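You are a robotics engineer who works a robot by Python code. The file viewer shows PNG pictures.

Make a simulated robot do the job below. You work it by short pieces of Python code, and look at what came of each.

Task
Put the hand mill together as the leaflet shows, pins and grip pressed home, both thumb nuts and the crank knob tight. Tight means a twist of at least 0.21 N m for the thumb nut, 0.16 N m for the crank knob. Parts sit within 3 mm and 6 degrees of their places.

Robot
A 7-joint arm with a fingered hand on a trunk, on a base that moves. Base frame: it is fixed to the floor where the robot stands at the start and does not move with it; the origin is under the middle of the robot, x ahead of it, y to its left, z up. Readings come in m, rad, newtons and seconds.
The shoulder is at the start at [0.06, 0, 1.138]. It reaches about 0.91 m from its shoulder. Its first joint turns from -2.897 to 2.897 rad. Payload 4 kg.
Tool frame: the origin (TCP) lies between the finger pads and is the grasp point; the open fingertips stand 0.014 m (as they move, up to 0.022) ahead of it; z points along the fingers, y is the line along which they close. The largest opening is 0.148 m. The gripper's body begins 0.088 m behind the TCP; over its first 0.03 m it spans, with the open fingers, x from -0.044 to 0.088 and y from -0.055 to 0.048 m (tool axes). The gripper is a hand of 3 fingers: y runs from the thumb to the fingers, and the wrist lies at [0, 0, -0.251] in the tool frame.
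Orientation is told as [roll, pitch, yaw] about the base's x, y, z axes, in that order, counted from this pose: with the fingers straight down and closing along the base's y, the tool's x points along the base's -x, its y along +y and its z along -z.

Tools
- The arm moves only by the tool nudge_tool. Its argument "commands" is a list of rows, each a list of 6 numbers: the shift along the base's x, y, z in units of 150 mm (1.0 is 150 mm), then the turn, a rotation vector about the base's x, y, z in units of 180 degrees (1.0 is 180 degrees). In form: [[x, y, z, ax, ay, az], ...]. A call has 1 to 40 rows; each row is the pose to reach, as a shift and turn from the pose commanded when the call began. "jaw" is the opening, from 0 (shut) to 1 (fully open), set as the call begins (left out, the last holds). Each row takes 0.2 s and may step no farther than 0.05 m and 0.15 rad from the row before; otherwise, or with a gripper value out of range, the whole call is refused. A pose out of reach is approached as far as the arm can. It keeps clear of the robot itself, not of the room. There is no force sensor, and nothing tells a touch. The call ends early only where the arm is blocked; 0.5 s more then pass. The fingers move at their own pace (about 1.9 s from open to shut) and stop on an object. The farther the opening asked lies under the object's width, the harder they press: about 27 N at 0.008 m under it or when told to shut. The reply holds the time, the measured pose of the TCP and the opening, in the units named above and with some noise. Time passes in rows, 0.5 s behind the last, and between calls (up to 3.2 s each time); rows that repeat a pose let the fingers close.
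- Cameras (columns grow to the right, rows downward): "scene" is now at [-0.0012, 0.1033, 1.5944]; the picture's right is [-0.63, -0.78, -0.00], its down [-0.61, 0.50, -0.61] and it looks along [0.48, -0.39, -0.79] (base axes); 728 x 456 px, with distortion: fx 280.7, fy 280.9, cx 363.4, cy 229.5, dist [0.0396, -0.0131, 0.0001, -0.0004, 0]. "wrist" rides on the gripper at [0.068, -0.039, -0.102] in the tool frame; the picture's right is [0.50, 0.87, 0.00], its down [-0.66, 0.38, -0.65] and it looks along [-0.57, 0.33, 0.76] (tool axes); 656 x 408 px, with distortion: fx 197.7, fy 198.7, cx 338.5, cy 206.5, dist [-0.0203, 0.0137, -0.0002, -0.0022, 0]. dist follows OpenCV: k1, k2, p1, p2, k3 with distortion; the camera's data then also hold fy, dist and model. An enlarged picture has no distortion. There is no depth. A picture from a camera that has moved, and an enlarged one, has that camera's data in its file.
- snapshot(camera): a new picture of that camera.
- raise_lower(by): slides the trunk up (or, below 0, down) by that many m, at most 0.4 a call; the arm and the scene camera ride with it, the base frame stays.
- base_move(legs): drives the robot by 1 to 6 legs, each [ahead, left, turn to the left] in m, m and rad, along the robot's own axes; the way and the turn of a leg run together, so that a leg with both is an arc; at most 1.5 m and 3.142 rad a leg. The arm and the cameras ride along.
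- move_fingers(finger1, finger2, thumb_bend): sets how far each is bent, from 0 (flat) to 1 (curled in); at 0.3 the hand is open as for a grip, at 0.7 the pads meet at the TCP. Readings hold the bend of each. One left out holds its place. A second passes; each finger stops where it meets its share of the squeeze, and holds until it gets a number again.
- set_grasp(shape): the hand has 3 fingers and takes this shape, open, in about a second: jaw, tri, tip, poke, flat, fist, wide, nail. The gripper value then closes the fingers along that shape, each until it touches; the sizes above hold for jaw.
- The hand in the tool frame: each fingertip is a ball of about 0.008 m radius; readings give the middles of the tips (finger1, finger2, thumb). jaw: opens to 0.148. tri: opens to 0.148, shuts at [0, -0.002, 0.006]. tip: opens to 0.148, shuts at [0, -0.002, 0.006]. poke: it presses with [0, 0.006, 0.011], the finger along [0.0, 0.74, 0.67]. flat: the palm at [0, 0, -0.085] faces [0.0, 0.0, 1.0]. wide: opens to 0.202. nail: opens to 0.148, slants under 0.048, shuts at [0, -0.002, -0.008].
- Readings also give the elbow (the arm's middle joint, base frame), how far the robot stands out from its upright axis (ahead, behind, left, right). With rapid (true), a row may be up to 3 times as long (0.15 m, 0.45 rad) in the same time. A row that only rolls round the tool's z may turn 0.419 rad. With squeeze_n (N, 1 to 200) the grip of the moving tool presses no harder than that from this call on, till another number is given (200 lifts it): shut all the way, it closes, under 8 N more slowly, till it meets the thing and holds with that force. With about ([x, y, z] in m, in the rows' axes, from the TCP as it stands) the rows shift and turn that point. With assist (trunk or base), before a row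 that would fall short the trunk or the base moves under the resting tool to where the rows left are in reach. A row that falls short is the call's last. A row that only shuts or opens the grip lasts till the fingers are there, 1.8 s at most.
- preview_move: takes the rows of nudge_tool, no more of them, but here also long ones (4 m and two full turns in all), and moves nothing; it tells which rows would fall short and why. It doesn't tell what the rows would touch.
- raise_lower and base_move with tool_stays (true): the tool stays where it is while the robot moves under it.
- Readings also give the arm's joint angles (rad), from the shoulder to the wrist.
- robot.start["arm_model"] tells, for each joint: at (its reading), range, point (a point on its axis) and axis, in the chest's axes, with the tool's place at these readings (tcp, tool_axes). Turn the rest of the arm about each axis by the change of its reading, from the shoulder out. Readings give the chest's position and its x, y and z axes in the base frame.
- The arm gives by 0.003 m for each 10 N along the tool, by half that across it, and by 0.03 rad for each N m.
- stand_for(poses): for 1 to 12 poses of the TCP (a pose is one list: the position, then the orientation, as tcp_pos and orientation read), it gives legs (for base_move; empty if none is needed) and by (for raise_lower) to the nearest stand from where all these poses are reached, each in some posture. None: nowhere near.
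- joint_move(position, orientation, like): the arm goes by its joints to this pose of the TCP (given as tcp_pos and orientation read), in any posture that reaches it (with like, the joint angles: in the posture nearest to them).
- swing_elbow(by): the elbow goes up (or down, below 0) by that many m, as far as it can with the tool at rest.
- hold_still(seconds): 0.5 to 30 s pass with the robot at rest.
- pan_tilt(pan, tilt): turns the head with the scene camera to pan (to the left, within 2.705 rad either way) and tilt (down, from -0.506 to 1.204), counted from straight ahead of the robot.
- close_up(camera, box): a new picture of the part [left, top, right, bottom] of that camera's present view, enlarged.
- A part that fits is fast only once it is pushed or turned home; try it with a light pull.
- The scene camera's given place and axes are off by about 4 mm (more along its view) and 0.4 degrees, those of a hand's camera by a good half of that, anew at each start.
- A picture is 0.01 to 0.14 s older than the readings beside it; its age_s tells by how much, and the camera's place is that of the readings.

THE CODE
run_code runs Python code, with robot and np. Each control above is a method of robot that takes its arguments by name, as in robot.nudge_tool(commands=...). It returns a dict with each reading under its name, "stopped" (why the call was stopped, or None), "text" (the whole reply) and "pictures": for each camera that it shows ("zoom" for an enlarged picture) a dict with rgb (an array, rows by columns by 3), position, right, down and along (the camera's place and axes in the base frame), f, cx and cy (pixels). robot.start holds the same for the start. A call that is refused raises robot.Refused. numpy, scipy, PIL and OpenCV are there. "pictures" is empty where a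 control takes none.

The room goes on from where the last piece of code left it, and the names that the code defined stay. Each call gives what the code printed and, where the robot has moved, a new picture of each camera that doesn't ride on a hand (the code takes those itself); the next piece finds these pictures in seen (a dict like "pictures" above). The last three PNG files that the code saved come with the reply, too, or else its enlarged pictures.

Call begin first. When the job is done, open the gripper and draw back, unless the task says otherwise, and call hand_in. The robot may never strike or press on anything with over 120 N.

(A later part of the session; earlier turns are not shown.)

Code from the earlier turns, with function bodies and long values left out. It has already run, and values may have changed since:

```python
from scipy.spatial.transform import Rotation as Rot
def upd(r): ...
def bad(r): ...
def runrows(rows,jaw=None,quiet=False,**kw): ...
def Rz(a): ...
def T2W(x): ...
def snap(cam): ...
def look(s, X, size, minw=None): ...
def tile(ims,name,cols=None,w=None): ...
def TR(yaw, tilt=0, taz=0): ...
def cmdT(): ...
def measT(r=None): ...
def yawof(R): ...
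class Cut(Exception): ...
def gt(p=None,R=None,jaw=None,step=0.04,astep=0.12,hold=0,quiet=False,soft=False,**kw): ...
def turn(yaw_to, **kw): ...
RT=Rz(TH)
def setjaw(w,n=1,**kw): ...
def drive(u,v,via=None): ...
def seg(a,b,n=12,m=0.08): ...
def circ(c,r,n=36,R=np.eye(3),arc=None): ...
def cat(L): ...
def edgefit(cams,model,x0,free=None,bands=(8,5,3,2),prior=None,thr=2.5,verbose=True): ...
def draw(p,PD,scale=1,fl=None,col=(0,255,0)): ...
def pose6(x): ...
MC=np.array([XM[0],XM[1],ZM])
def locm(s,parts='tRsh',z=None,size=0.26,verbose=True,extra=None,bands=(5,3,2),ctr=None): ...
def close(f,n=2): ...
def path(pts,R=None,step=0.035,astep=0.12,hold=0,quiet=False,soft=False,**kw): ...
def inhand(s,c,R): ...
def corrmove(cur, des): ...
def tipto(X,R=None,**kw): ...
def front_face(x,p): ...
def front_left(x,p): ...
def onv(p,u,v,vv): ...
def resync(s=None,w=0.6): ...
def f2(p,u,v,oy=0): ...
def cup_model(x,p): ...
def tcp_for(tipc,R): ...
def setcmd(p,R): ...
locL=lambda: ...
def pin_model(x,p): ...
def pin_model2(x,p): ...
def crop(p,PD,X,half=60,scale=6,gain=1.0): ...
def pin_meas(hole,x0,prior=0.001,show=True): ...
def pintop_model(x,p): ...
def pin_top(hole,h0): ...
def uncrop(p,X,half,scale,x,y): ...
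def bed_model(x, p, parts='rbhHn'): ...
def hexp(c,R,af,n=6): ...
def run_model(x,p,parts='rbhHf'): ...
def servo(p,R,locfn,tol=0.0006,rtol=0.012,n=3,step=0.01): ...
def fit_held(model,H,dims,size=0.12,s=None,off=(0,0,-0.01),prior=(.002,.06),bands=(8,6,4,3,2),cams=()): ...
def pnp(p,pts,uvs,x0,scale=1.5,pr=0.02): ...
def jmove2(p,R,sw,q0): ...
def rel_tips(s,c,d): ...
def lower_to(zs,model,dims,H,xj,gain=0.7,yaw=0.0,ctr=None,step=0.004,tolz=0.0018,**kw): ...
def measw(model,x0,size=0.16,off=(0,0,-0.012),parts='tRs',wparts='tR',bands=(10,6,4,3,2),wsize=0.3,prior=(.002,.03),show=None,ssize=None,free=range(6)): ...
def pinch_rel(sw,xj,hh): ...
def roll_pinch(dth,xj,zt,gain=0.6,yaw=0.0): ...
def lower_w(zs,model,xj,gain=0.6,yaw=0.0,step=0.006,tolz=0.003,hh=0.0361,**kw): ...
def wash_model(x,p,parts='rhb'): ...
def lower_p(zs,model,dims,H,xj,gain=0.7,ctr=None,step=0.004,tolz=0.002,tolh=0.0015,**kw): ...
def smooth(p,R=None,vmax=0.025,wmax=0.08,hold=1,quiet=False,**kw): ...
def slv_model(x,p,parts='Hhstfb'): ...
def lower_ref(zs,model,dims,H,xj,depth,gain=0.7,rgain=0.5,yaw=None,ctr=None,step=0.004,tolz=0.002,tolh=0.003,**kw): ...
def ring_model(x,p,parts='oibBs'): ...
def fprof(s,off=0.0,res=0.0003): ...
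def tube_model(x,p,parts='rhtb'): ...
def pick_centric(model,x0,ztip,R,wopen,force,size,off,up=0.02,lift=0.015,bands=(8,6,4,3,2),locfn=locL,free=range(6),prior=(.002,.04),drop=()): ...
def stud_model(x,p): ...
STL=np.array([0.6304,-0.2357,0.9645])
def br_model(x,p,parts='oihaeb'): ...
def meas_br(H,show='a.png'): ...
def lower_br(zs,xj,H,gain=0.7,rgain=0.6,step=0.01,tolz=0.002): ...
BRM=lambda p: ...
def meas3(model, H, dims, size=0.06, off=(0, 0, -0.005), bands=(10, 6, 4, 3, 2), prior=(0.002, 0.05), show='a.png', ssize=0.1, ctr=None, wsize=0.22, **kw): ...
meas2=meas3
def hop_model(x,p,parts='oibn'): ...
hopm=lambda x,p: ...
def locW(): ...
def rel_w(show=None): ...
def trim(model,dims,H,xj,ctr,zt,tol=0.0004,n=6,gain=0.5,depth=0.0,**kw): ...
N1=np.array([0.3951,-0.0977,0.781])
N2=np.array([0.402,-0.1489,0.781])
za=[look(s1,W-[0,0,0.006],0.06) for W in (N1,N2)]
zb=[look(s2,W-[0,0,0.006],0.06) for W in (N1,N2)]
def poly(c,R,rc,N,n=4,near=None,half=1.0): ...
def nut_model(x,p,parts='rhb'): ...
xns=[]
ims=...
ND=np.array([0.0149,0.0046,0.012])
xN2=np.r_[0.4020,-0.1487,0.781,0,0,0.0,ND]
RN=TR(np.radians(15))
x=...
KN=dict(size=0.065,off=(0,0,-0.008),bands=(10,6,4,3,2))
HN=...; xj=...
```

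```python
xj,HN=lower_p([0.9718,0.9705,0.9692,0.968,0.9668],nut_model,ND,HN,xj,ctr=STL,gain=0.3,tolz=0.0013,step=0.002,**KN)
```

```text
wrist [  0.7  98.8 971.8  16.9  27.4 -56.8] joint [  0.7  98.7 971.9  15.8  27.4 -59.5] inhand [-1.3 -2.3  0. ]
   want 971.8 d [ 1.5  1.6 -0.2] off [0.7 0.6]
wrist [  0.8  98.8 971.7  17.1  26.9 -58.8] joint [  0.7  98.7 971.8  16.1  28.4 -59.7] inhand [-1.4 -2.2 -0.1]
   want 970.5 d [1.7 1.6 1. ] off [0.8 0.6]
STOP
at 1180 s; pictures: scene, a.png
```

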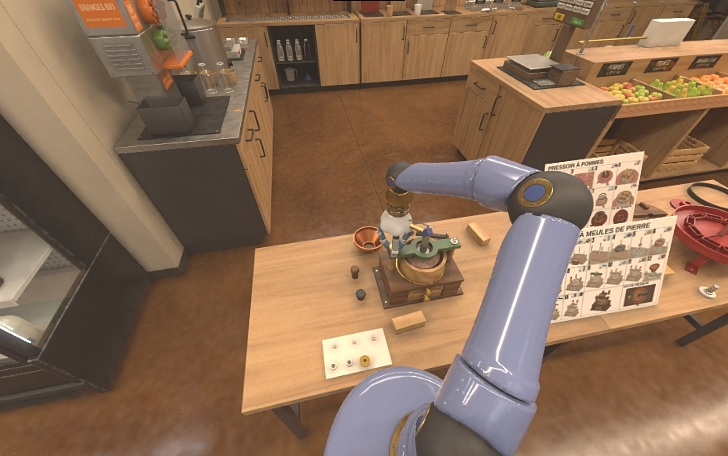

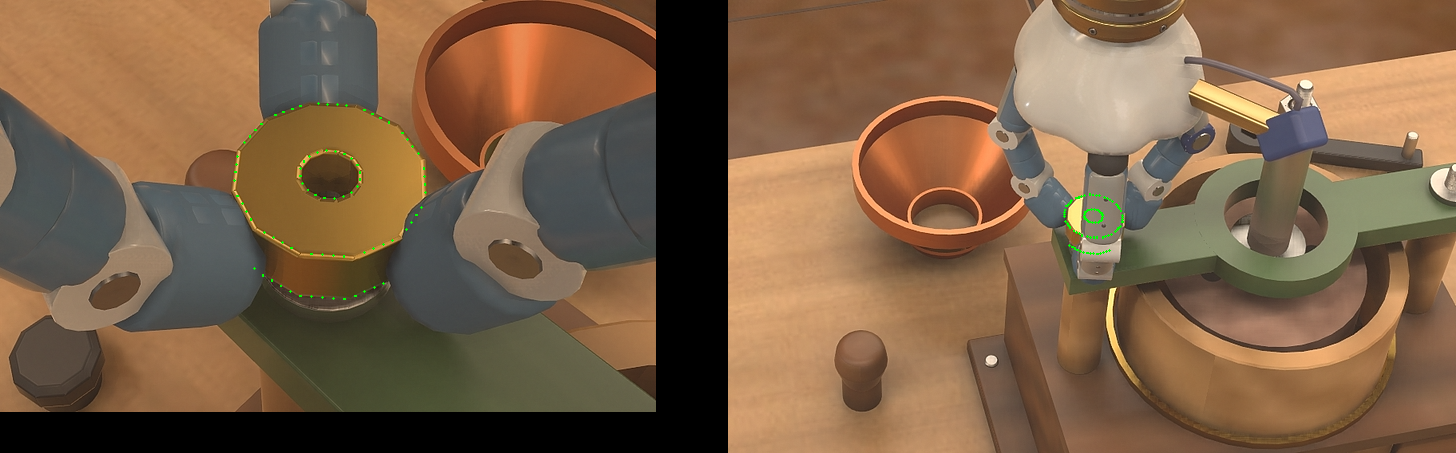

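```python
def yaw_in_hand(H): return np.arctan2(H[1][1,0],H[1][0,0])
def stroke(ang,ctr,H,model,dims,nseg=4,dz=0.0,astep=0.2,meas=True,stop_slip=0.12,**kw):
    p0,R0_=cmdT(); c0=np.array([ctr[0],ctr[1],0]); y0=yaw_in_hand(H); xj=None
    for k in range(1,nseg+1):
        a0,a1=ang*(k-1)/nseg,ang*k/nseg; n=int(np.ceil(abs(a1-a0)/min(astep,0.145)))
        pts=[(c0+Rz(a)@(p0-c0)+[0,0,dz*a/ang],Rz(a)@R0_) for a in np.linspace(a0,a1,n+1)[1:]]
        r=path(pts,astep=0.149,hold=1,quiet=True)
        pm,Rm=measT(); dev=Rot.from_matrix(Rm@cmdT()[1].T).as_rotvec()
        print(f'turn {np.degrees(a1):.0f} d',((pm-cmdT()[0])*1000).round(1),'dRz',round(dev[2]*1000,1),'q7',r['joint angles'][6],'w',r['grip_width'],end=' ')
        if meas:
            xj,H,sw,ss=meas2(model,H,dims,**kw); sl=(yaw_in_hand(H)-y0+np.pi)%(2*np.pi)-np.pi; print('    slip',round(sl,3))
            if abs(sl)>stop_slip: break
        else: print()
    return xj,H
p,R=cmdT(); gt(p-[0,0,0.0006],R,hold=1,quiet=True)
xj,HN=stroke(np.radians(-120),STL,HN,nut_model,ND,nseg=4,dz=-0.0004,**KN)
```

```text
turn -30 d [1.8 0.6 1.5] dRz 1.7 q7 -0.906 w 0.0261 wrist [   2.3   98.4  970.     8.4  -19.3 -571.5] joint [   2.1   98.4  970.3    9.9  -13.7 -571.6] inhand [-2.1 -1.9  1.2]
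    slip -0.006
turn -60 d [0.8 0.4 1.9] dRz 7.3 q7 -0.445 w 0.0263 wrist [    2.2    97.6   970.1    12.4    -7.2 -1078.2] joint [    2.2    97.6   970.1    12.4    -8.2 -1078.9] inhand [-2.  -1.6  1.2]
    slip -0.017
turn -90 d [ 0.6 -0.3  1.4] dRz 4.9 q7 0.003 w 0.0258 wrist [    1.4    97.    970.3     6.7    -0.2 -1613.1] joint [    1.5    97.    970.1    -6.2     0.4 -1616.7] inhand [-1.5 -1.1  0.7]
    slip -0.011
turn -120 d [-0.1 -0.2  2.1] dRz 0.5 q7 0.471 w 0.0258 wrist [    1.4    97.    970.4   -14.1    13.9 -2135.3] joint [    1.3    97.    970.4   -14.5    14.9 -2134.4] inhand [-1.2 -1.   0.8]
    slip -0.014
at 1185 s; pictures: scene, a.png
```

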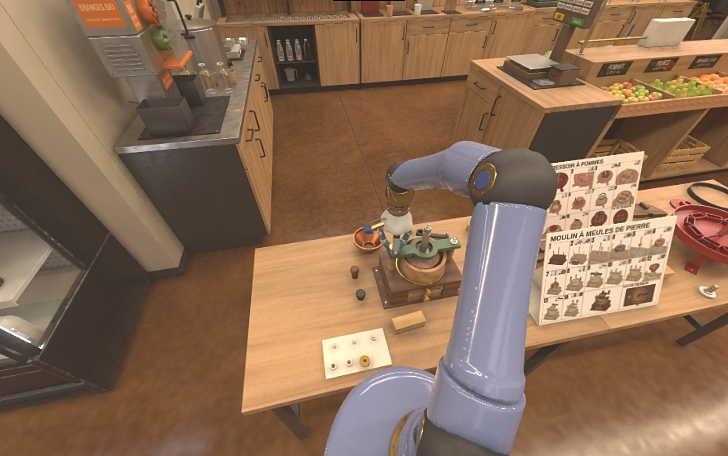

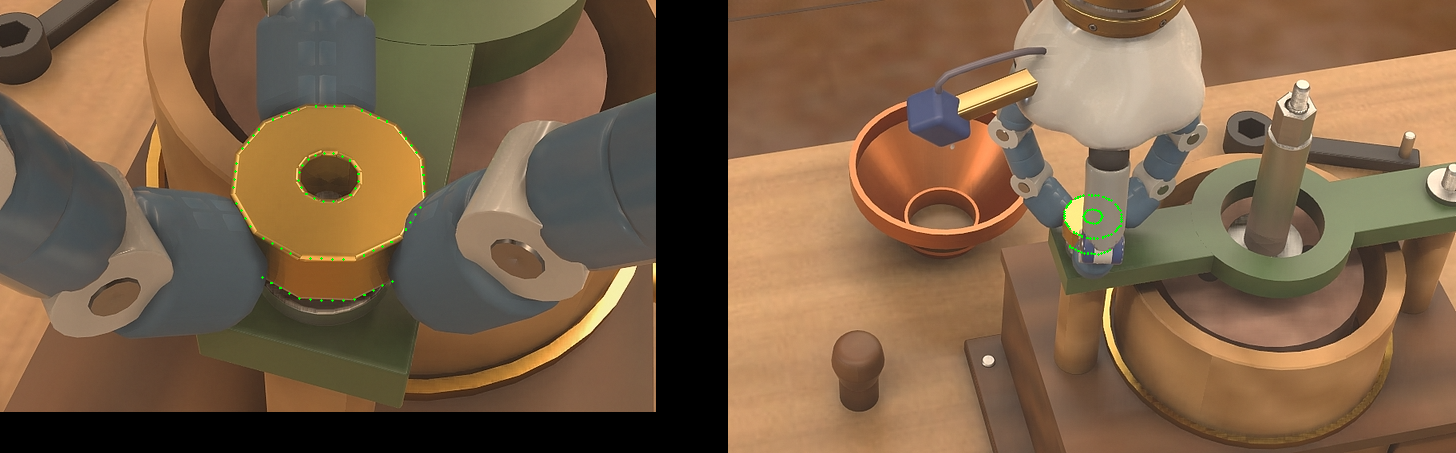

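```python
xj,HN=stroke(np.radians(-120),STL,HN,nut_model,ND,nseg=4,dz=-0.0004,**KN)
```

```text
turn -30 d [-0.2 -1.8  2.8] dRz 0.1 q7 0.908 w 0.0258 wrist [    0.1    97.5   969.3     0.4    54.5 -2662.7] joint [    0.6    98.2   970.7    -8.6    14.5 -2646.7] inhand [-1.9 -0.7  2.6]
    slip 0.003
turn -60 d [-0.8 -0.4  1. ] dRz 3.5 q7 1.367 w 0.0259 wrist [  -0.8   96.2  969.4   37.4   12.5 3091.7] joint [   0.2   97.1  971.2   54.8   -2.8 3071.3] inhand [-1.3 -0.8  1.2]
    slip 0.012
turn -90 d [-1.4 -0.9  2.7] dRz 4.1 q7 1.808 w 0.0259 wrist [   0.1   97.5  971.6   36.6   -6.3 2560.5] joint [  -0.    97.5  971.3   27.3   -2.  2569. ] inhand [-0.4 -1.6 -1.1]
    slip 0.019
turn -120 d [-0.2 -1.1  2.1] dRz -0.3 q7 2.25 w 0.0268 wrist [   0.1   97.7  971.1   30.4   -2.2 2026.6] joint [   0.    97.7  970.9   30.     0.1 2022.6] inhand [-0.6 -1.6 -1.1]
    slip 0.028
at 1190 s; pictures: scene, a.png
```

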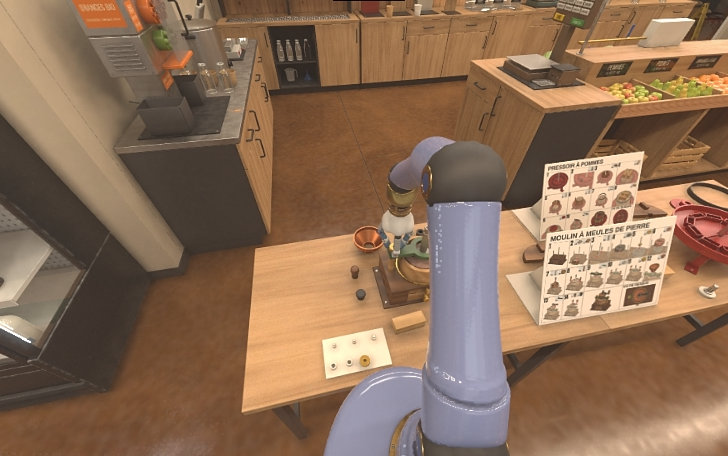

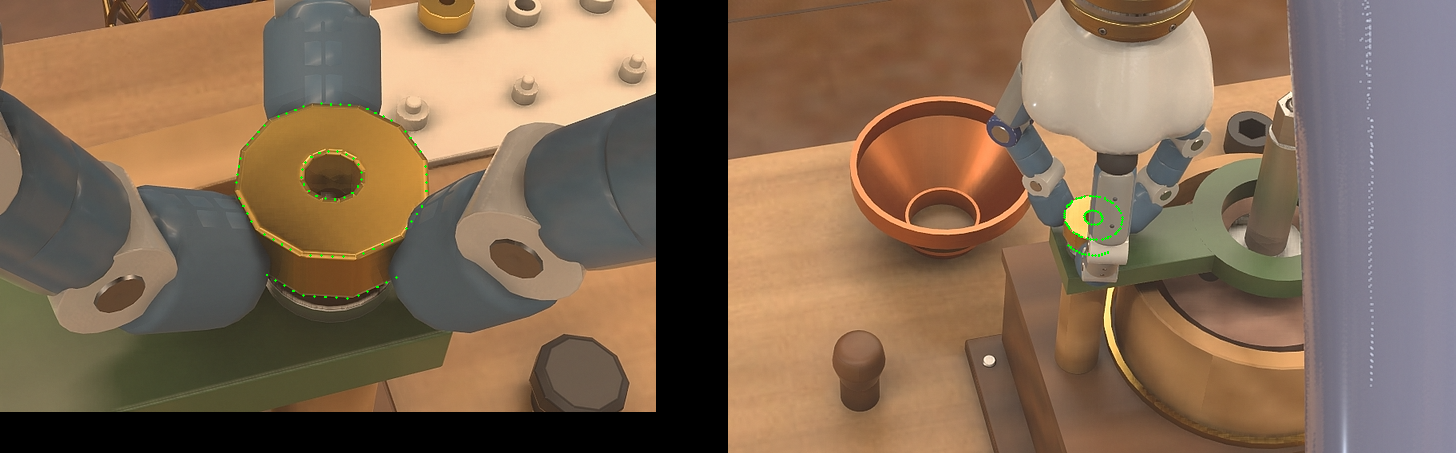

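```python
p,R=cmdT()
for dz in (0.002,0.0035,0.005):
    gt(p+[0,0,dz],R,hold=1,quiet=True); print(dz,'d',((measT()[0]-cmdT()[0])*1000).round(1),end=' ')
    xj,HN,sw,ss=meas3(nut_model,HN,ND,**KN)
```

```text
0.002 d [-0.2 -1.1  0.5] wrist [  -0.8   97.9  971.1   30.1   -2.6 2018. ] joint [  -0.7   97.8  971.3   35.4   -2.8 2018.9] inhand [-0.7 -1.6 -0.7]
0.0035 d [-0.4 -0.2 -1.2] wrist [  -0.6   97.8  970.7   18.2   -3.8 2025.4] joint [  -0.4   97.7  971.    32.2   -2.3 2015.4] inhand [-0.7 -1.6 -0.5]
0.005 d [-0.4 -0.2 -2.4] wrist [  -0.9   98.1  970.4  -51.4  -21.7 2044.5] joint [  -0.5   97.9  971.   -53.8  -29.3 2038.1] inhand [-1.  -1.7  0.3]
at 1191 s; pictures: scene, a.png
```

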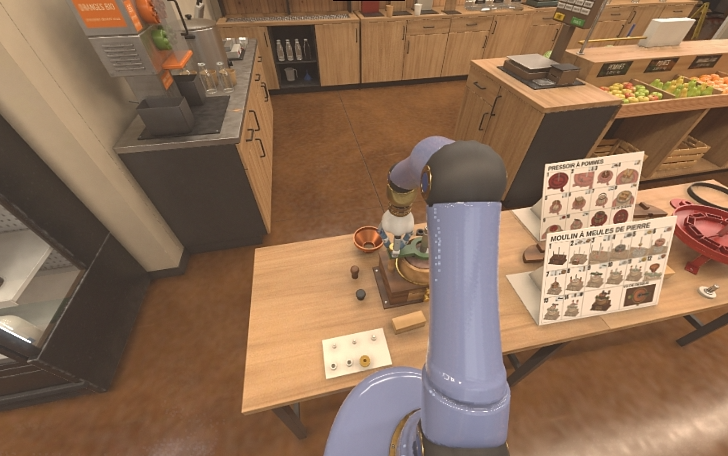

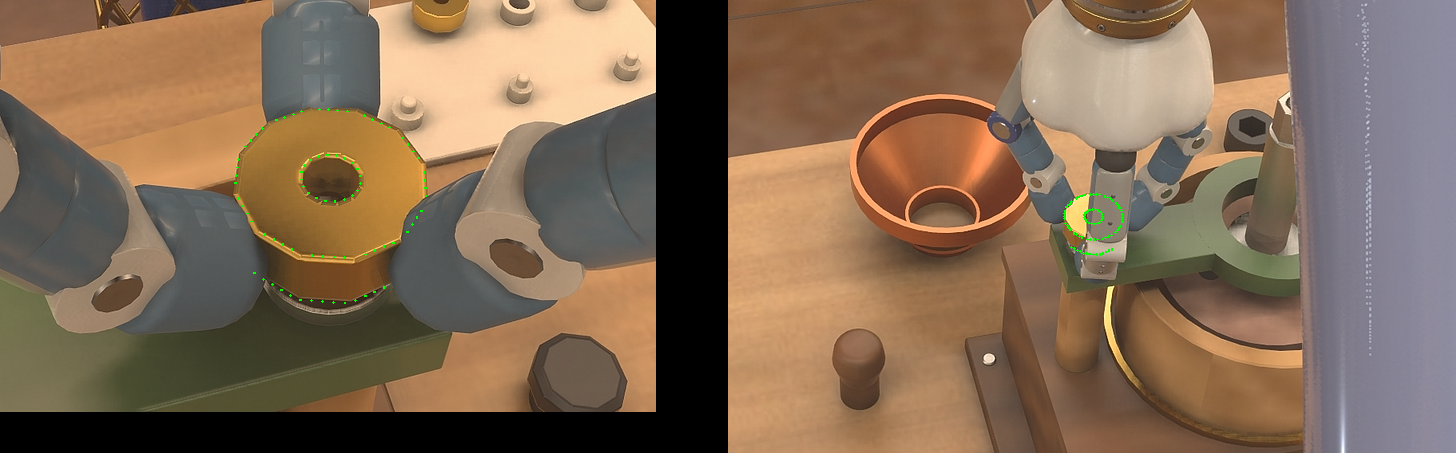

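```python
def locB(wsize=0.22):
    return locm(snap('wrist'),parts='t',size=wsize,verbose=False,extra=BRM,ctr=[MC[0],MC[1],0.92])
def spin_to(yaw_from,yaw_to,p=None):
    # roll about the vertical tool axis through the given signed interval
    pc,Rc=cmdT(); p=pc if p is None else np.array(p); n=max(1,int(np.ceil(abs(yaw_to-yaw_from)/0.35)))
    rows=[(T2W(pc),RT@TR(a)) for a in np.linspace(yaw_from,yaw_to,n+1)[1:]]
    r=runrows(rows,quiet=True)
    if bad(r): raise Cut(r['text'])
    return gt(p,TR(yaw_to),hold=1,quiet=True)
def nut_free(ctr,ztop,yaw0,show='a.png'):
    sw=locB(); ss=locm(snap('scene'),parts='t',size=0.28,bands=(6,3,2),verbose=False,extra=BRM,ctr=[MC[0],MC[1],0.9])
    zw=look(sw,[ctr[0],ctr[1],ztop-0.008],0.06); zs=look(ss,[ctr[0],ctr[1],ztop-0.008],0.09)
    x=edgefit([zw],nut_model,np.r_[ctr[0],ctr[1],ztop,0,0,yaw0,ND],free=[2,5],bands=(10,6,4,3,2),prior=[1,1,.002,1,1,.15,1,1,1],verbose=False)
    x2=edgefit([zw,zs],nut_model,x,free=[0,1,2,5],bands=(4,3,2),prior=[.001,.001,.002,1,1,.15,1,1,1],verbose=False)
    print('nut z',round(x[2]*1000,2),'yaw',round(np.degrees(x[5]),1),'| joint off',((x2[:2]-ctr[:2])*1000).round(1),'z',round(x2[2]*1000,2))
    tile([draw(zw,nut_model(x,zw)),draw(zs,nut_model(x2,zs))],show)
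    return x,sw
p,R=cmdT(); gt(p-[0,0,0.0025],R,hold=1,quiet=True)
setjaw(0.046,n=4)
spin_to(np.radians(-225),np.radians(11),[STL[0],STL[1],0.9712])
servo([STL[0],STL[1],0.9712],TR(np.radians(11)),locB,n=3)
xn,sw=nut_free(STL,0.971,2.03)
```

```text
servo err [-0.21 -1.4  -0.04] [-1.4 -2.4  3.3]
 servo err [-0.77  0.52 -0.2 ] [-1.6 -3.8  2.1]
 servo err [-0.73  0.65 -0.23] [-1.1 -3.7  2.1]
nut z 971.0 yaw 116.5 | joint off [-0.1 -0.1] z 971.14
at 1198 s; pictures: scene, a.png
```

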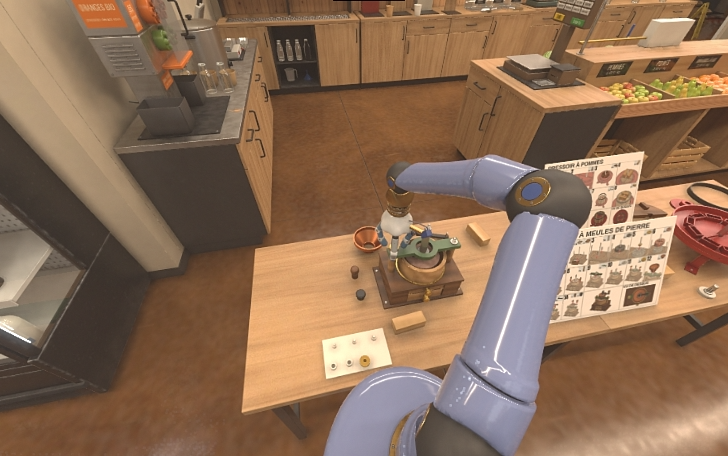

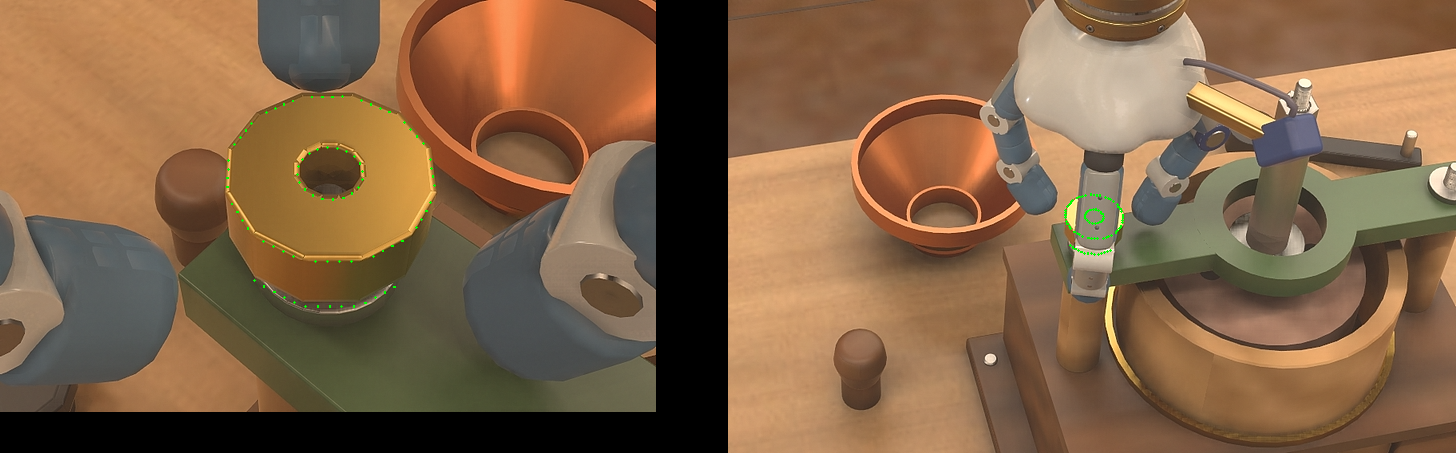

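```python
close(200,n=3)
sw=locB(); HN=inhand(sw,*pose6(xn)); xj,HN,sw,ss=meas3(nut_model,HN,ND,**KN)
xj,HN=stroke(np.radians(-240),cmdT()[0],HN,nut_model,ND,nseg=8,dz=-0.0008,**KN)
```

```text
closed w 0.0247 [[ 16.   10.1   4.4]
 [-15.9  10.1   5.3]
 [  0.3 -19.2   5. ]]
wrist [   0.6   98.4  970.7   39.1    4.  2036.6] joint [   0.1   97.9  971.4   47.6   30.3 2039.7] inhand [-0.4 -0.1 -0.4]
turn -30 d [ 2.3 -0.6 -0.3] dRz -2.5 q7 -0.841 w 0.0247 wrist [   1.6   98.3  969.1   12.4  -16.2 1576.5] joint [   1.2   98.   970.    27.1    9.5 1578.7] inhand [-1.1 -0.1  1.4]
    slip -0.066
turn -60 d [ 2.3 -0.4 -0.4] dRz -3.9 q7 -0.372 w 0.0253 wrist [   1.8   97.6  968.9    8.6   -5.4 1022.9] joint [   1.8   97.6  968.9   10.    -2.9 1021.4] inhand [-1.6 -0.2  0.8]
    slip -0.037
turn -90 d [ 2.6 -1.  -0.5] dRz 1.7 q7 0.066 w 0.0249 wrist [  1.7  97.1 969.4   5.7   2.9 505.3] joint [  1.8  97.  969.2  -1.1   0.5 508.9] inhand [-1.2 -0.2  0.1]
    slip -0.037
turn -120 d [2.3 0.7 0.3] dRz 2.3 q7 0.529 w 0.025 wrist [  1.1  96.8 969.4 -10.8  10.3 -20.2] joint [  1.1  97.  969.7   0.2  16.2 -24.1] inhand [-1.5  0.2  0.4]
    slip -0.032
turn -150 d [1.9 0.4 0.7] dRz 1.9 q7 0.969 w 0.025 wrist [  -0.2   96.7  968.5    3.6   43.3 -544.1] joint [   0.4   97.7  970.2    8.5   17.2 -545. ] inhand [-2.   0.9  2.1]
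    slip -0.031
turn -180 d [ 0.1 -1.3 -0.1] dRz 5.3 q7 1.431 w 0.025 wrist [   -0.2    96.3   968.3    30.1    12.3 -1076.8] joint [    0.9    96.9   969.8    52.6    10.4 -1079.7] inhand [-1.5  1.   1.3]
    slip -0.026
turn -210 d [-0.2 -0.9 -0.1] dRz 3.9 q7 1.873 w 0.0248 wrist [    0.2    97.7   971.2    14.7   -32.2 -1561.2] joint [    0.1    97.7   971.     14.2   -26.3 -1562.7] inhand [-0.2  0.6 -1.5]
    slip -0.06
turn -240 d [-0.4 -1.1 -0.1] dRz 1.5 q7 2.316 w 0.025 wrist [   -0.9    98.2   969.6   -46.5   -19.4 -2065.4] joint [   -0.7    98.1   969.9   -44.8   -24.2 -2060.2] inhand [-0.8  0.6 -0.3]
    slip -0.084
at 1209 s; pictures: scene, a.png
```

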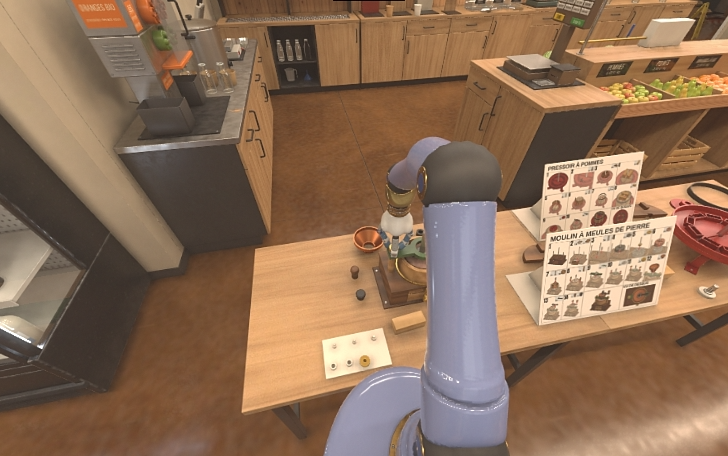

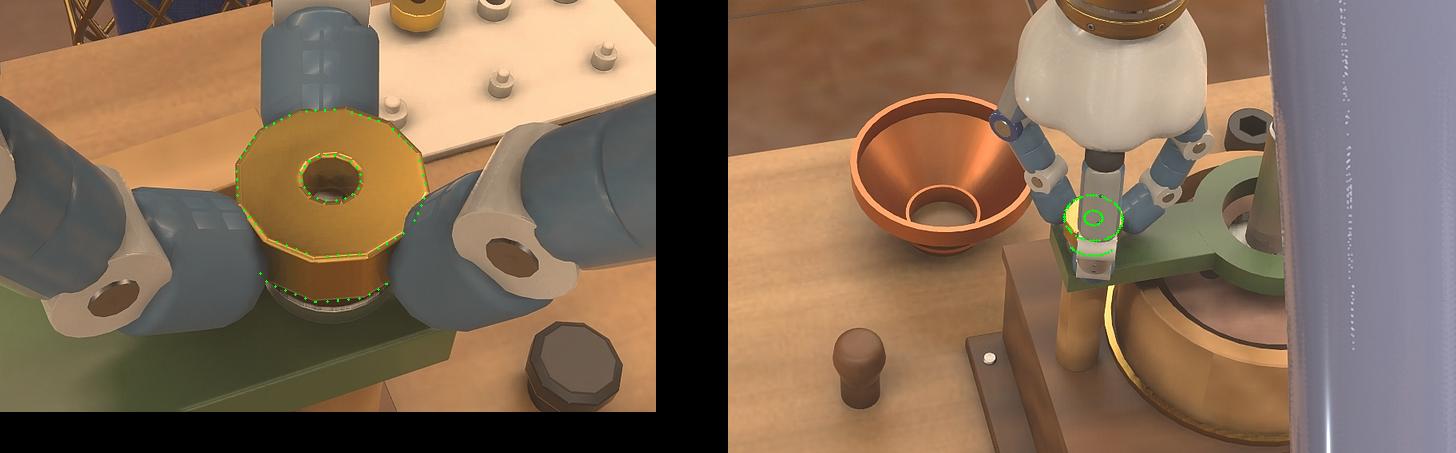

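```python
def regrip(ctr,ztop,ynut,yaw_from,yaw_start):
    setjaw(0.046,n=4)
    # put the tips on flats
    y=yaw_start+((ynut+np.pi/12-yaw_start+np.pi/12)%(np.pi/6)-np.pi/12)
    spin_to(yaw_from,y,[ctr[0],ctr[1],ztop])
    servo([ctr[0],ctr[1],ztop],TR(y),locB,n=3)
    xn,sw=nut_free(ctr,ztop,ynut)
    return xn,y
xn,ycur=regrip(STL,0.9702,xj[5],np.radians(-229),np.radians(5))
print(np.degrees(ycur))
close(200,n=3)
sw=locB(); HN=inhand(sw,*pose6(xn)); xj,HN,sw,ss=meas3(nut_model,HN,ND,**KN)
xj,HN=stroke(np.radians(-40),cmdT()[0],HN,nut_model,ND,nseg=4,dz=-0.0001,stop_slip=0.2,**KN); ycur-=np.radians(40)
```

```text
servo err [0.32 0.13 0.03] [ 4.1 -2.  -0.9]
nut z 971.5 yaw -119.7 | joint off [0.2 0.1] z 971.15
16.957540489130377
closed w 0.0242 [[ 17.8  10.    5.9]
 [-16.    7.9   4.5]
 [  0.2 -19.2   5.2]]
wrist [    0.6    98.8   970.1    13.7    27.8 -2122.7] joint [    0.4    98.5   970.6     1.1    18.8 -2123.3] inhand [-0.1  0.9 -0.8]
turn -10 d [ 0.8  0.9 -0.2] dRz 3.5 q7 -1.251 w 0.0246 wrist [    1.5    98.6   969.6    55.7    24.  -2268.7] joint [    1.2    98.4   970.1    57.9    38.1 -2264.4] inhand [ 0.3  0.4 -0.2]
    slip -0.021
turn -20 d [ 0.7  0.7 -0.4] dRz 4.0 q7 -1.098 w 0.0246 wrist [    1.7    98.3   969.2    57.4    14.1 -2448.9] joint [    1.5    98.2   969.6    54.1    14.3 -2444. ] inhand [ 0.2  0.5 -0.3]
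    slip -0.015
turn -30 d [ 1.2 -0.7 -0.4] dRz 2.5 q7 -0.934 w 0.0246 wrist [    2.4    98.3   968.4    18.3   -16.4 -2619.1] joint [    2.     98.2   969.     15.7    -6.4 -2617.1] inhand [-0.1  0.8  1.1]
    slip -0.023
turn -40 d [ 1.1 -0.9 -0.3] dRz -1.9 q7 -0.778 w 0.0241 wrist [    1.8    98.2   968.7    22.9    -6.7 -2790.3] joint [    1.7    98.2   968.8    25.2    -5.3 -2789.3] inhand [-0.1  0.7  1. ]
    slip -0.031
at 1220 s; pictures: scene, a.png
```

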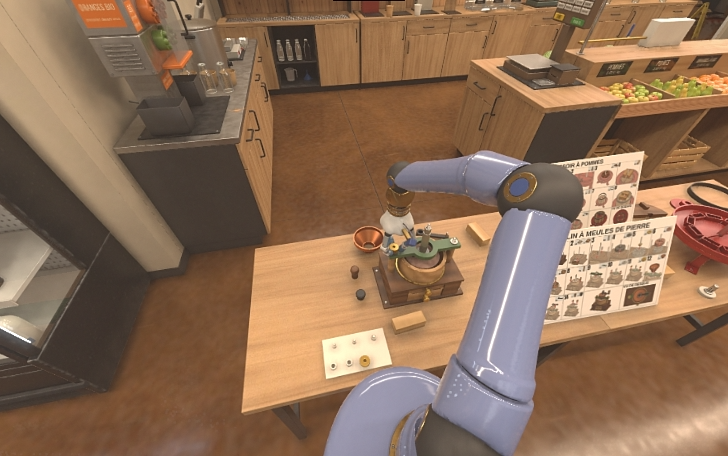

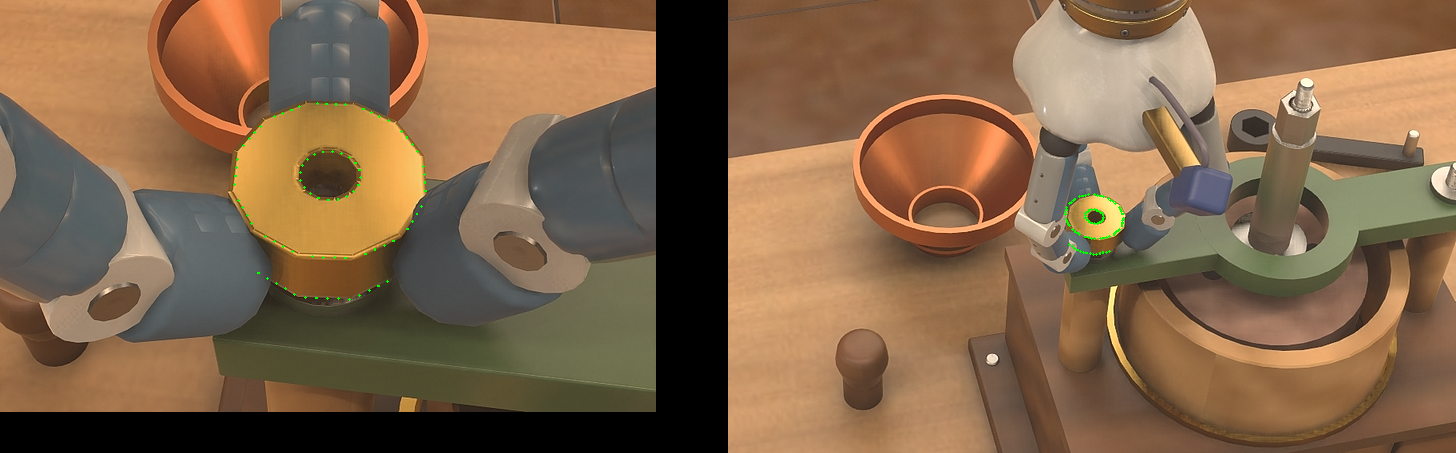

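```python
p,R=cmdT(); gt(p-[0,0,0.001],R,quiet=True)
xj,HN=stroke(np.radians(-200),cmdT()[0],HN,nut_model,ND,nseg=10,dz=-0.0007,stop_slip=0.13,**KN); ycur=yawof(cmdT()[1]); print(np.degrees(ycur))
```

```text
turn -20 d [ 0.8 -1.2  0.5] dRz 6.1 q7 -0.482 w 0.024 wrist [    1.9    97.8   968.4    12.2   -13.1 -3152.1] joint [    1.9    97.8   968.4    14.5   -14.  -3152.2] inhand [-0.1  0.6  0.5]
    slip 0.023
turn -40 d [ 0.2 -1.1  0.4] dRz -3.8 q7 -0.18 w 0.024 wrist [   0.9   98.3  969.4    2.4   -9.6 2764.7] joint [   0.9   98.3  969.5    6.3   -5.6 2762.7] inhand [-0.1  0.6  0.3]
    slip 0.034
turn -60 d [-0.2 -1.   0.2] dRz 4.3 q7 0.133 w 0.024 wrist [   0.8   97.   968.7    3.5    4.4 2390.1] joint [   0.8   97.1  969.1    8.2   15.7 2390.5] inhand [-0.2  0.6 -0.3]
    slip 0.061
turn -80 d [ 0.1 -0.9  0.4] dRz -0.7 q7 0.431 w 0.024 wrist [   1.3   96.8  968.4  -16.5   16.2 2049.4] joint [   1.3   96.9  968.5  -14.5   15.5 2049.5] inhand [0. 1. 0.]
    slip 0.049
turn -100 d [-0.2 -0.8  0.3] dRz -1.6 q7 0.742 w 0.024 wrist [   1.    97.1  969.1  -12.6   -4.5 1722.6] joint [   1.    97.2  969.3   -8.2   -6.3 1726.4] inhand [ 0.   1.  -0.2]
    slip 0.028
turn -120 d [-2.1 -0.3  0.5] dRz 0.5 q7 1.038 w 0.024 wrist [  -0.4   96.3  967.2  -42.    12.4 1382.4] joint [   0.3   97.7  969.4   -6.6    3.1 1386.3] inhand [-0.5  1.4  1.3]
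    slip 0.02
turn -140 d [-2.1  0.1  0.7] dRz -0.5 q7 1.333 w 0.0239 wrist [  -0.6   96.2  966.8  -15.9   33.4 1016.3] joint [   0.6   97.6  969.2   -2.3   -0.7 1027. ] inhand [-0.6  1.6  1.5]
    slip 0.037
turn -160 d [-0.9 -0.1  1.2] dRz 4.4 q7 1.623 w 0.0235 wrist [  0.2  97.8 969.4  30.   26.3 664.4] joint [  0.3  97.8 969.5  30.5  21.2 661.5] inhand [ 0.7  1.  -1.3]
    slip 0.044
turn -180 d [-0.7  0.4  1.2] dRz 0.5 q7 1.936 w 0.0234 wrist [  0.1  97.7 969.7  14.4   9.  325.3] joint [  0.1  97.7 969.6  11.4  10.  325.1] inhand [ 0.7  1.6 -1.4]
    slip 0.03
turn -200 d [-1.8  1.8  0.7] dRz -0.5 q7 2.234 w 0.0234 wrist [  1.1  97.6 971.1 -22.1 -57.5 -13.8] joint [  0.3  97.9 970.  -28.8 -40.6  14. ] inhand [ 2.1  1.6 -2.8]
    slip 0.017
136.95754048913037
at 1229 s; pictures: scene, a.png
```

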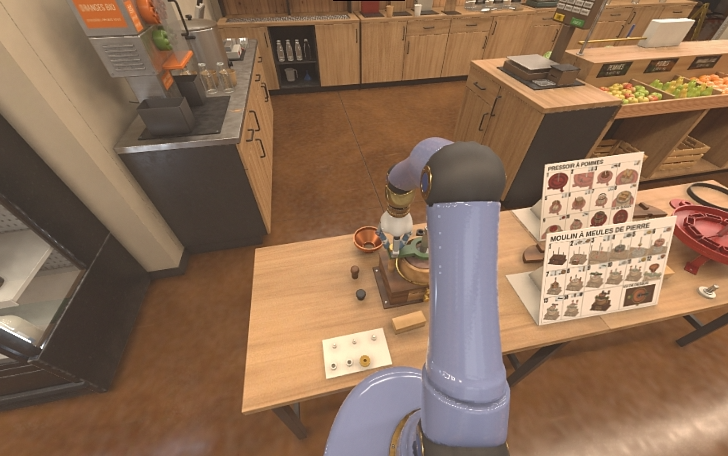

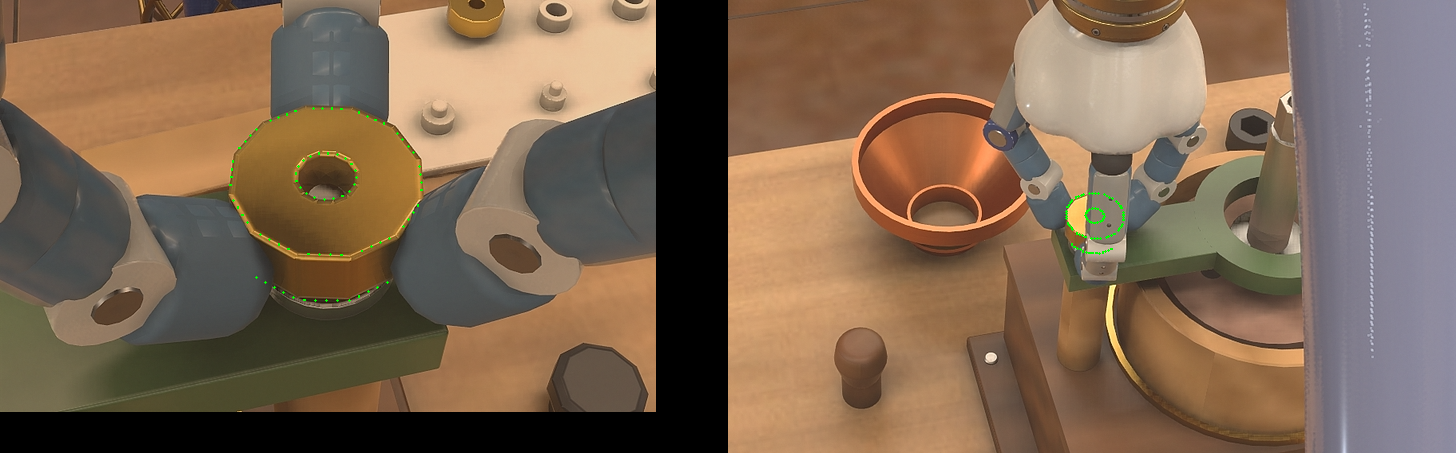

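```python
xn,ycur=regrip(STL,0.9694,xj[5],np.radians(136.96-360),np.radians(5))
close(200,n=3)
sw=locB(); HN=inhand(sw,*pose6(xn)); xj,HN,sw,ss=meas3(nut_model,HN,ND,**KN)
xj,HN=stroke(np.radians(-240),cmdT()[0],HN,nut_model,ND,nseg=12,dz=-0.0008,stop_slip=0.13,**KN); ycur=yawof(cmdT()[1]); print(np.degrees(ycur))
```

```text
servo err [ 0.84  0.81 -0.02] [ 3.2 -2.9  2.2]
 servo err [0.02 0.4  0.74] [ 4.2 -2.5  1.8]
 servo err [ 0.15  0.05 -0.07] [ 4.5 -2.2  0.2]
nut z 970.58 yaw -4.9 | joint off [0.5 0.3] z 969.89
closed w 0.0258 [[ 16.   10.6   5.6]
 [-15.9  10.5   5.4]
 [ -0.1 -19.9   4.3]]
wrist [  0.7  98.8 969.3  11.   25.1 -11.9] joint [  0.7  98.7 969.3  12.6  29.3  -8.2] inhand [-0.4 -0.  -1.2]
turn -20 d [ 0.9 -0.7 -0.5] dRz 6.1 q7 -1.077 w 0.0253 wrist [   2.1   98.5  967.5   17.4   -5.9 -375. ] joint [   1.3   98.1  968.7   11.9   13.  -372.2] inhand [-1.1  0.2  0.4]
    slip 0.02
turn -40 d [ 1.3 -0.8 -0.5] dRz 0.2 q7 -0.754 w 0.0252 wrist [   1.8   98.1  967.6   20.3   -7.5 -728.9] joint [   1.6   98.1  967.9   26.6   -3.6 -732.9] inhand [-1.2  0.2  0.5]
    slip 0.017
turn -60 d [ 0.5  0.4 -0.6] dRz 2.3 q7 -0.452 w 0.0253 wrist [    1.5    97.5   967.6     9.2    -8.  -1088.2] joint [    1.4    97.5   967.6    10.9    -4.6 -1090.6] inhand [-1.1 -0.1  0.3]
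    slip 0.029
turn -80 d [ 1.8 -0.4 -0.9] dRz -4.7 q7 -0.15 w 0.0259 wrist [    1.1    97.3   967.7     1.5    -8.6 -1452.3] joint [    1.     97.4   968.     14.3     4.  -1455. ] inhand [-0.9 -0.7 -0.2]
    slip 0.039
turn -100 d [ 1.9 -0.2 -0.6] dRz -2.6 q7 0.164 w 0.0261 wrist [    0.9    97.    967.8     1.      6.8 -1795.5] joint [    0.8    97.2   968.1     4.9     7.3 -1798.4] inhand [-0.7 -0.8 -0.4]
    slip 0.035
turn -120 d [ 1.8 -0.7 -0.6] dRz 0.5 q7 0.457 w 0.026 wrist [    0.6    96.8   967.7   -16.1    12.2 -2156.1] joint [    0.6    97.    968.    -10.4    11.6 -2154.7] inhand [-0.7 -0.6 -0.3]
    slip 0.048
turn -140 d [ 0.8 -1.7 -2.3] dRz 3.5 q7 0.75 w 0.026 wrist [    0.7    96.9   967.8   -10.1    -2.7 -2481.7] joint [    0.7    97.3   968.3     2.6    -5.6 -2495.6] inhand [-0.5 -0.6 -0.5]
    slip 0.03
turn -160 d [ 1.1 -1.9 -0.7] dRz 1.6 q7 1.058 w 0.026 wrist [    0.2    96.8   966.8   -42.9     8.  -2838.8] joint [    0.8    97.6   968.1   -17.6     7.7 -2843.5] inhand [-1.2 -0.6  1. ]
    slip 0.034
turn -180 d [ 0.7 -2.1 -0.7] dRz 0.5 q7 1.353 w 0.026 wrist [  -1.    96.6  966.5  -18.9   30.1 3096.6] joint [   0.2   97.8  968.7    0.6    3.2 3080.7] inhand [-1.2 -0.6  1. ]
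    slip 0.033
turn -200 d [ 0.3 -1.7  0.2] dRz 2.5 q7 1.644 w 0.026 wrist [   0.1   97.5  968.8   58.6   21.7 2717.1] joint [   0.2   97.5  968.8   53.5   17.  2723.9] inhand [-0.  -1.2 -1.3]
    slip 0.064
turn -220 d [-0.1 -1.6  0. ] dRz 3.6 q7 1.937 w 0.0259 wrist [   1.1   98.   970.5   13.4  -28.9 2381.8] joint [  -0.    97.9  968.9   13.8    4.5 2363.6] inhand [ 0.6 -1.7 -3.1]
    slip 0.053
turn -240 d [-0.9 -1.3 -1.5] dRz 1.7 q7 2.253 w 0.0258 wrist [  -0.5   97.8  968.3  -49.3  -32.4 2036.5] joint [  -0.4   97.7  968.5  -48.3  -35.4 2037.8] inhand [-0.1 -1.1 -2. ]
    slip 0.046
135.80436537228374
at 1250 s; pictures: scene, a.png
```

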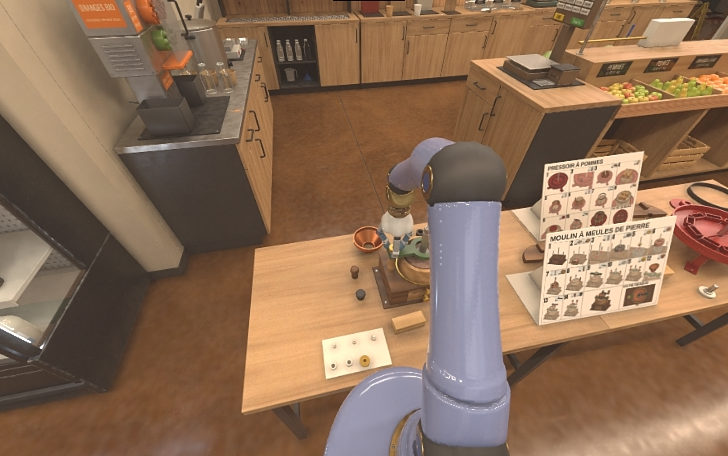

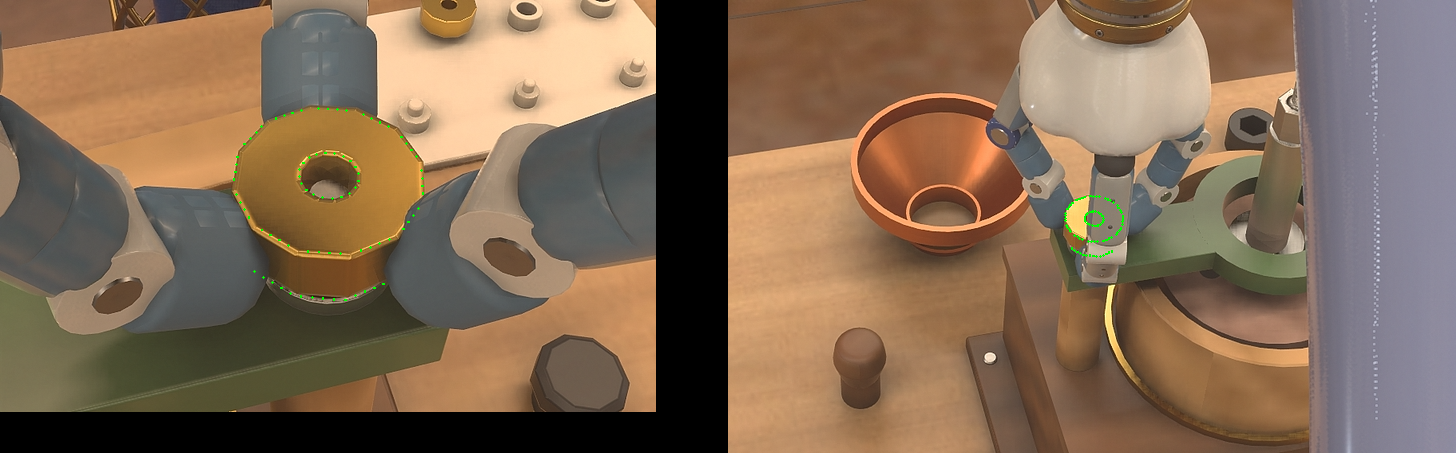

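```python
import inspect
xn,ycur=regrip(STL,0.9685,xj[5],np.radians(135.8-360),np.radians(5)); print(np.degrees(ycur))
close(200,n=3); sw=locB(); HN=inhand(sw,*pose6(xn)); xj,HN,sw,ss=meas3(nut_model,HN,ND,**KN)
xj,HN=stroke(np.radians(-240),cmdT()[0],HN,nut_model,ND,nseg=12,dz=-0.0008,stop_slip=0.13,**KN)
```

```text
servo err [-0.04 -0.79 -1.95] [ 1.6 -4.1  1.6]
 servo err [-0.08 -0.23  0.01] [ 3.2 -1.9  1.1]
nut z 969.67 yaw 118.2 | joint off [0.7 0.4] z 968.71
11.757973254156722
closed w 0.0244 [[ 17.3   9.9   5.3]
 [-16.1  10.1   5.1]
 [ -0.8 -19.2   4.6]]
wrist [   0.6   98.4  968.7   13.5   38.6 2034.9] joint [   0.6   98.5  968.6   11.7   37.2 2036.8] inhand [-0.9  0.7 -0.9]
turn -20 d [1.  0.4 0.9] dRz -1.2 q7 -1.002 w 0.024 wrist [   1.6   98.3  967.8   50.4   17.9 1708.4] joint [   1.4   98.2  968.1   55.1   22.  1715.6] inhand [-1.3  0.4 -0.1]
    slip -0.025
turn -40 d [1.2 0.5 0.9] dRz -4.2 q7 -0.7 w 0.024 wrist [   1.8   98.2  966.7   20.2   -6.8 1353.7] joint [   1.6   98.1  967.    25.4   -3.6 1352.2] inhand [-2.   0.7  1.2]
    slip -0.021
turn -60 d [-0.   0.3  0.6] dRz -0.1 q7 -0.387 w 0.024 wrist [  2.2  97.7 966.8  12.   -9.7 997.8] joint [  2.3  97.6 966.7  12.2 -11.  997.9] inhand [-2.   0.5  0.8]
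    slip -0.007
turn -80 d [0.3 0.1 0.7] dRz 0.9 q7 -0.091 w 0.0239 wrist [  1.5  97.9 968.   24.    5.4 662.2] joint [  1.6  97.8 967.7  24.8   0.9 658.9] inhand [-1.6  0.3  0.2]
    slip -0.023
turn -100 d [0.6 0.1 0.6] dRz -1.0 q7 0.218 w 0.024 wrist [  0.7  96.9 967.    0.6   6.8 296.9] joint [  0.5  97.2 967.5   8.6   8.7 299.4] inhand [-1.6  0.3  0.2]
    slip -0.009
turn -120 d [ 0.3  0.1 -0.1] dRz 5.1 q7 0.511 w 0.024 wrist [  1.2  97.1 967.5 -11.6  16.5 -40.9] joint [  1.2  97.1 967.5 -12.4  17.3 -42.5] inhand [-1.6  0.6  0.3]
    slip -0.012
turn -140 d [0.5 0.1 0.2] dRz 4.2 q7 0.812 w 0.0246 wrist [   0.1   96.8  966.9  -12.3    4.7 -393.3] joint [   0.2   97.6  967.9   14.1    0.7 -392. ] inhand [-1.7  0.8  0.6]
    slip -0.012
turn -160 d [ 0.6 -0.2  0. ] dRz 2.2 q7 1.122 w 0.0242 wrist [   0.    96.8  965.9  -37.5    5.7 -732.1] joint [   0.6   97.7  967.4  -12.9    4.1 -745.8] inhand [-2.1  0.6  1.5]
    slip -0.021
turn -180 d [ 1.3 -0.2  0.4] dRz 3.1 q7 1.414 w 0.0242 wrist [   -1.2    96.4   965.3   -15.2    30.6 -1089.2] joint [    0.2    97.7   967.8     4.2     1.8 -1097.5] inhand [-2.4  0.9  1.9]
    slip -0.014
turn -200 d [ 1.2 -0.5  0.6] dRz 2.2 q7 1.707 w 0.0242 wrist [   -0.1    97.8   968.9    12.4   -36.4 -1455.7] joint [   -0.4    97.7   968.4    15.    -24.2 -1456.3] inhand [-0.9 -0.1 -1.5]
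    slip -0.001
turn -220 d [ 0.9 -0.8  0.4] dRz 0.2 q7 2.004 w 0.0242 wrist [    0.4    98.    969.1   -23.3   -45.5 -1799.5] joint [   -0.4    98.1   968.1   -14.5   -18.4 -1800.9] inhand [-0.6 -0.4 -1.9]
    slip -0.006
turn -240 d [ 0.1 -0.6 -0.4] dRz 1.3 q7 2.316 w 0.0242 wrist [    0.3    98.    967.6   -48.4   -31.4 -2128.3] joint [    0.3    98.    967.7   -37.7   -41.4 -2129.7] inhand [-1.1  0.1 -1. ]
    slip -0.023
at 1270 s; pictures: scene, a.png
```

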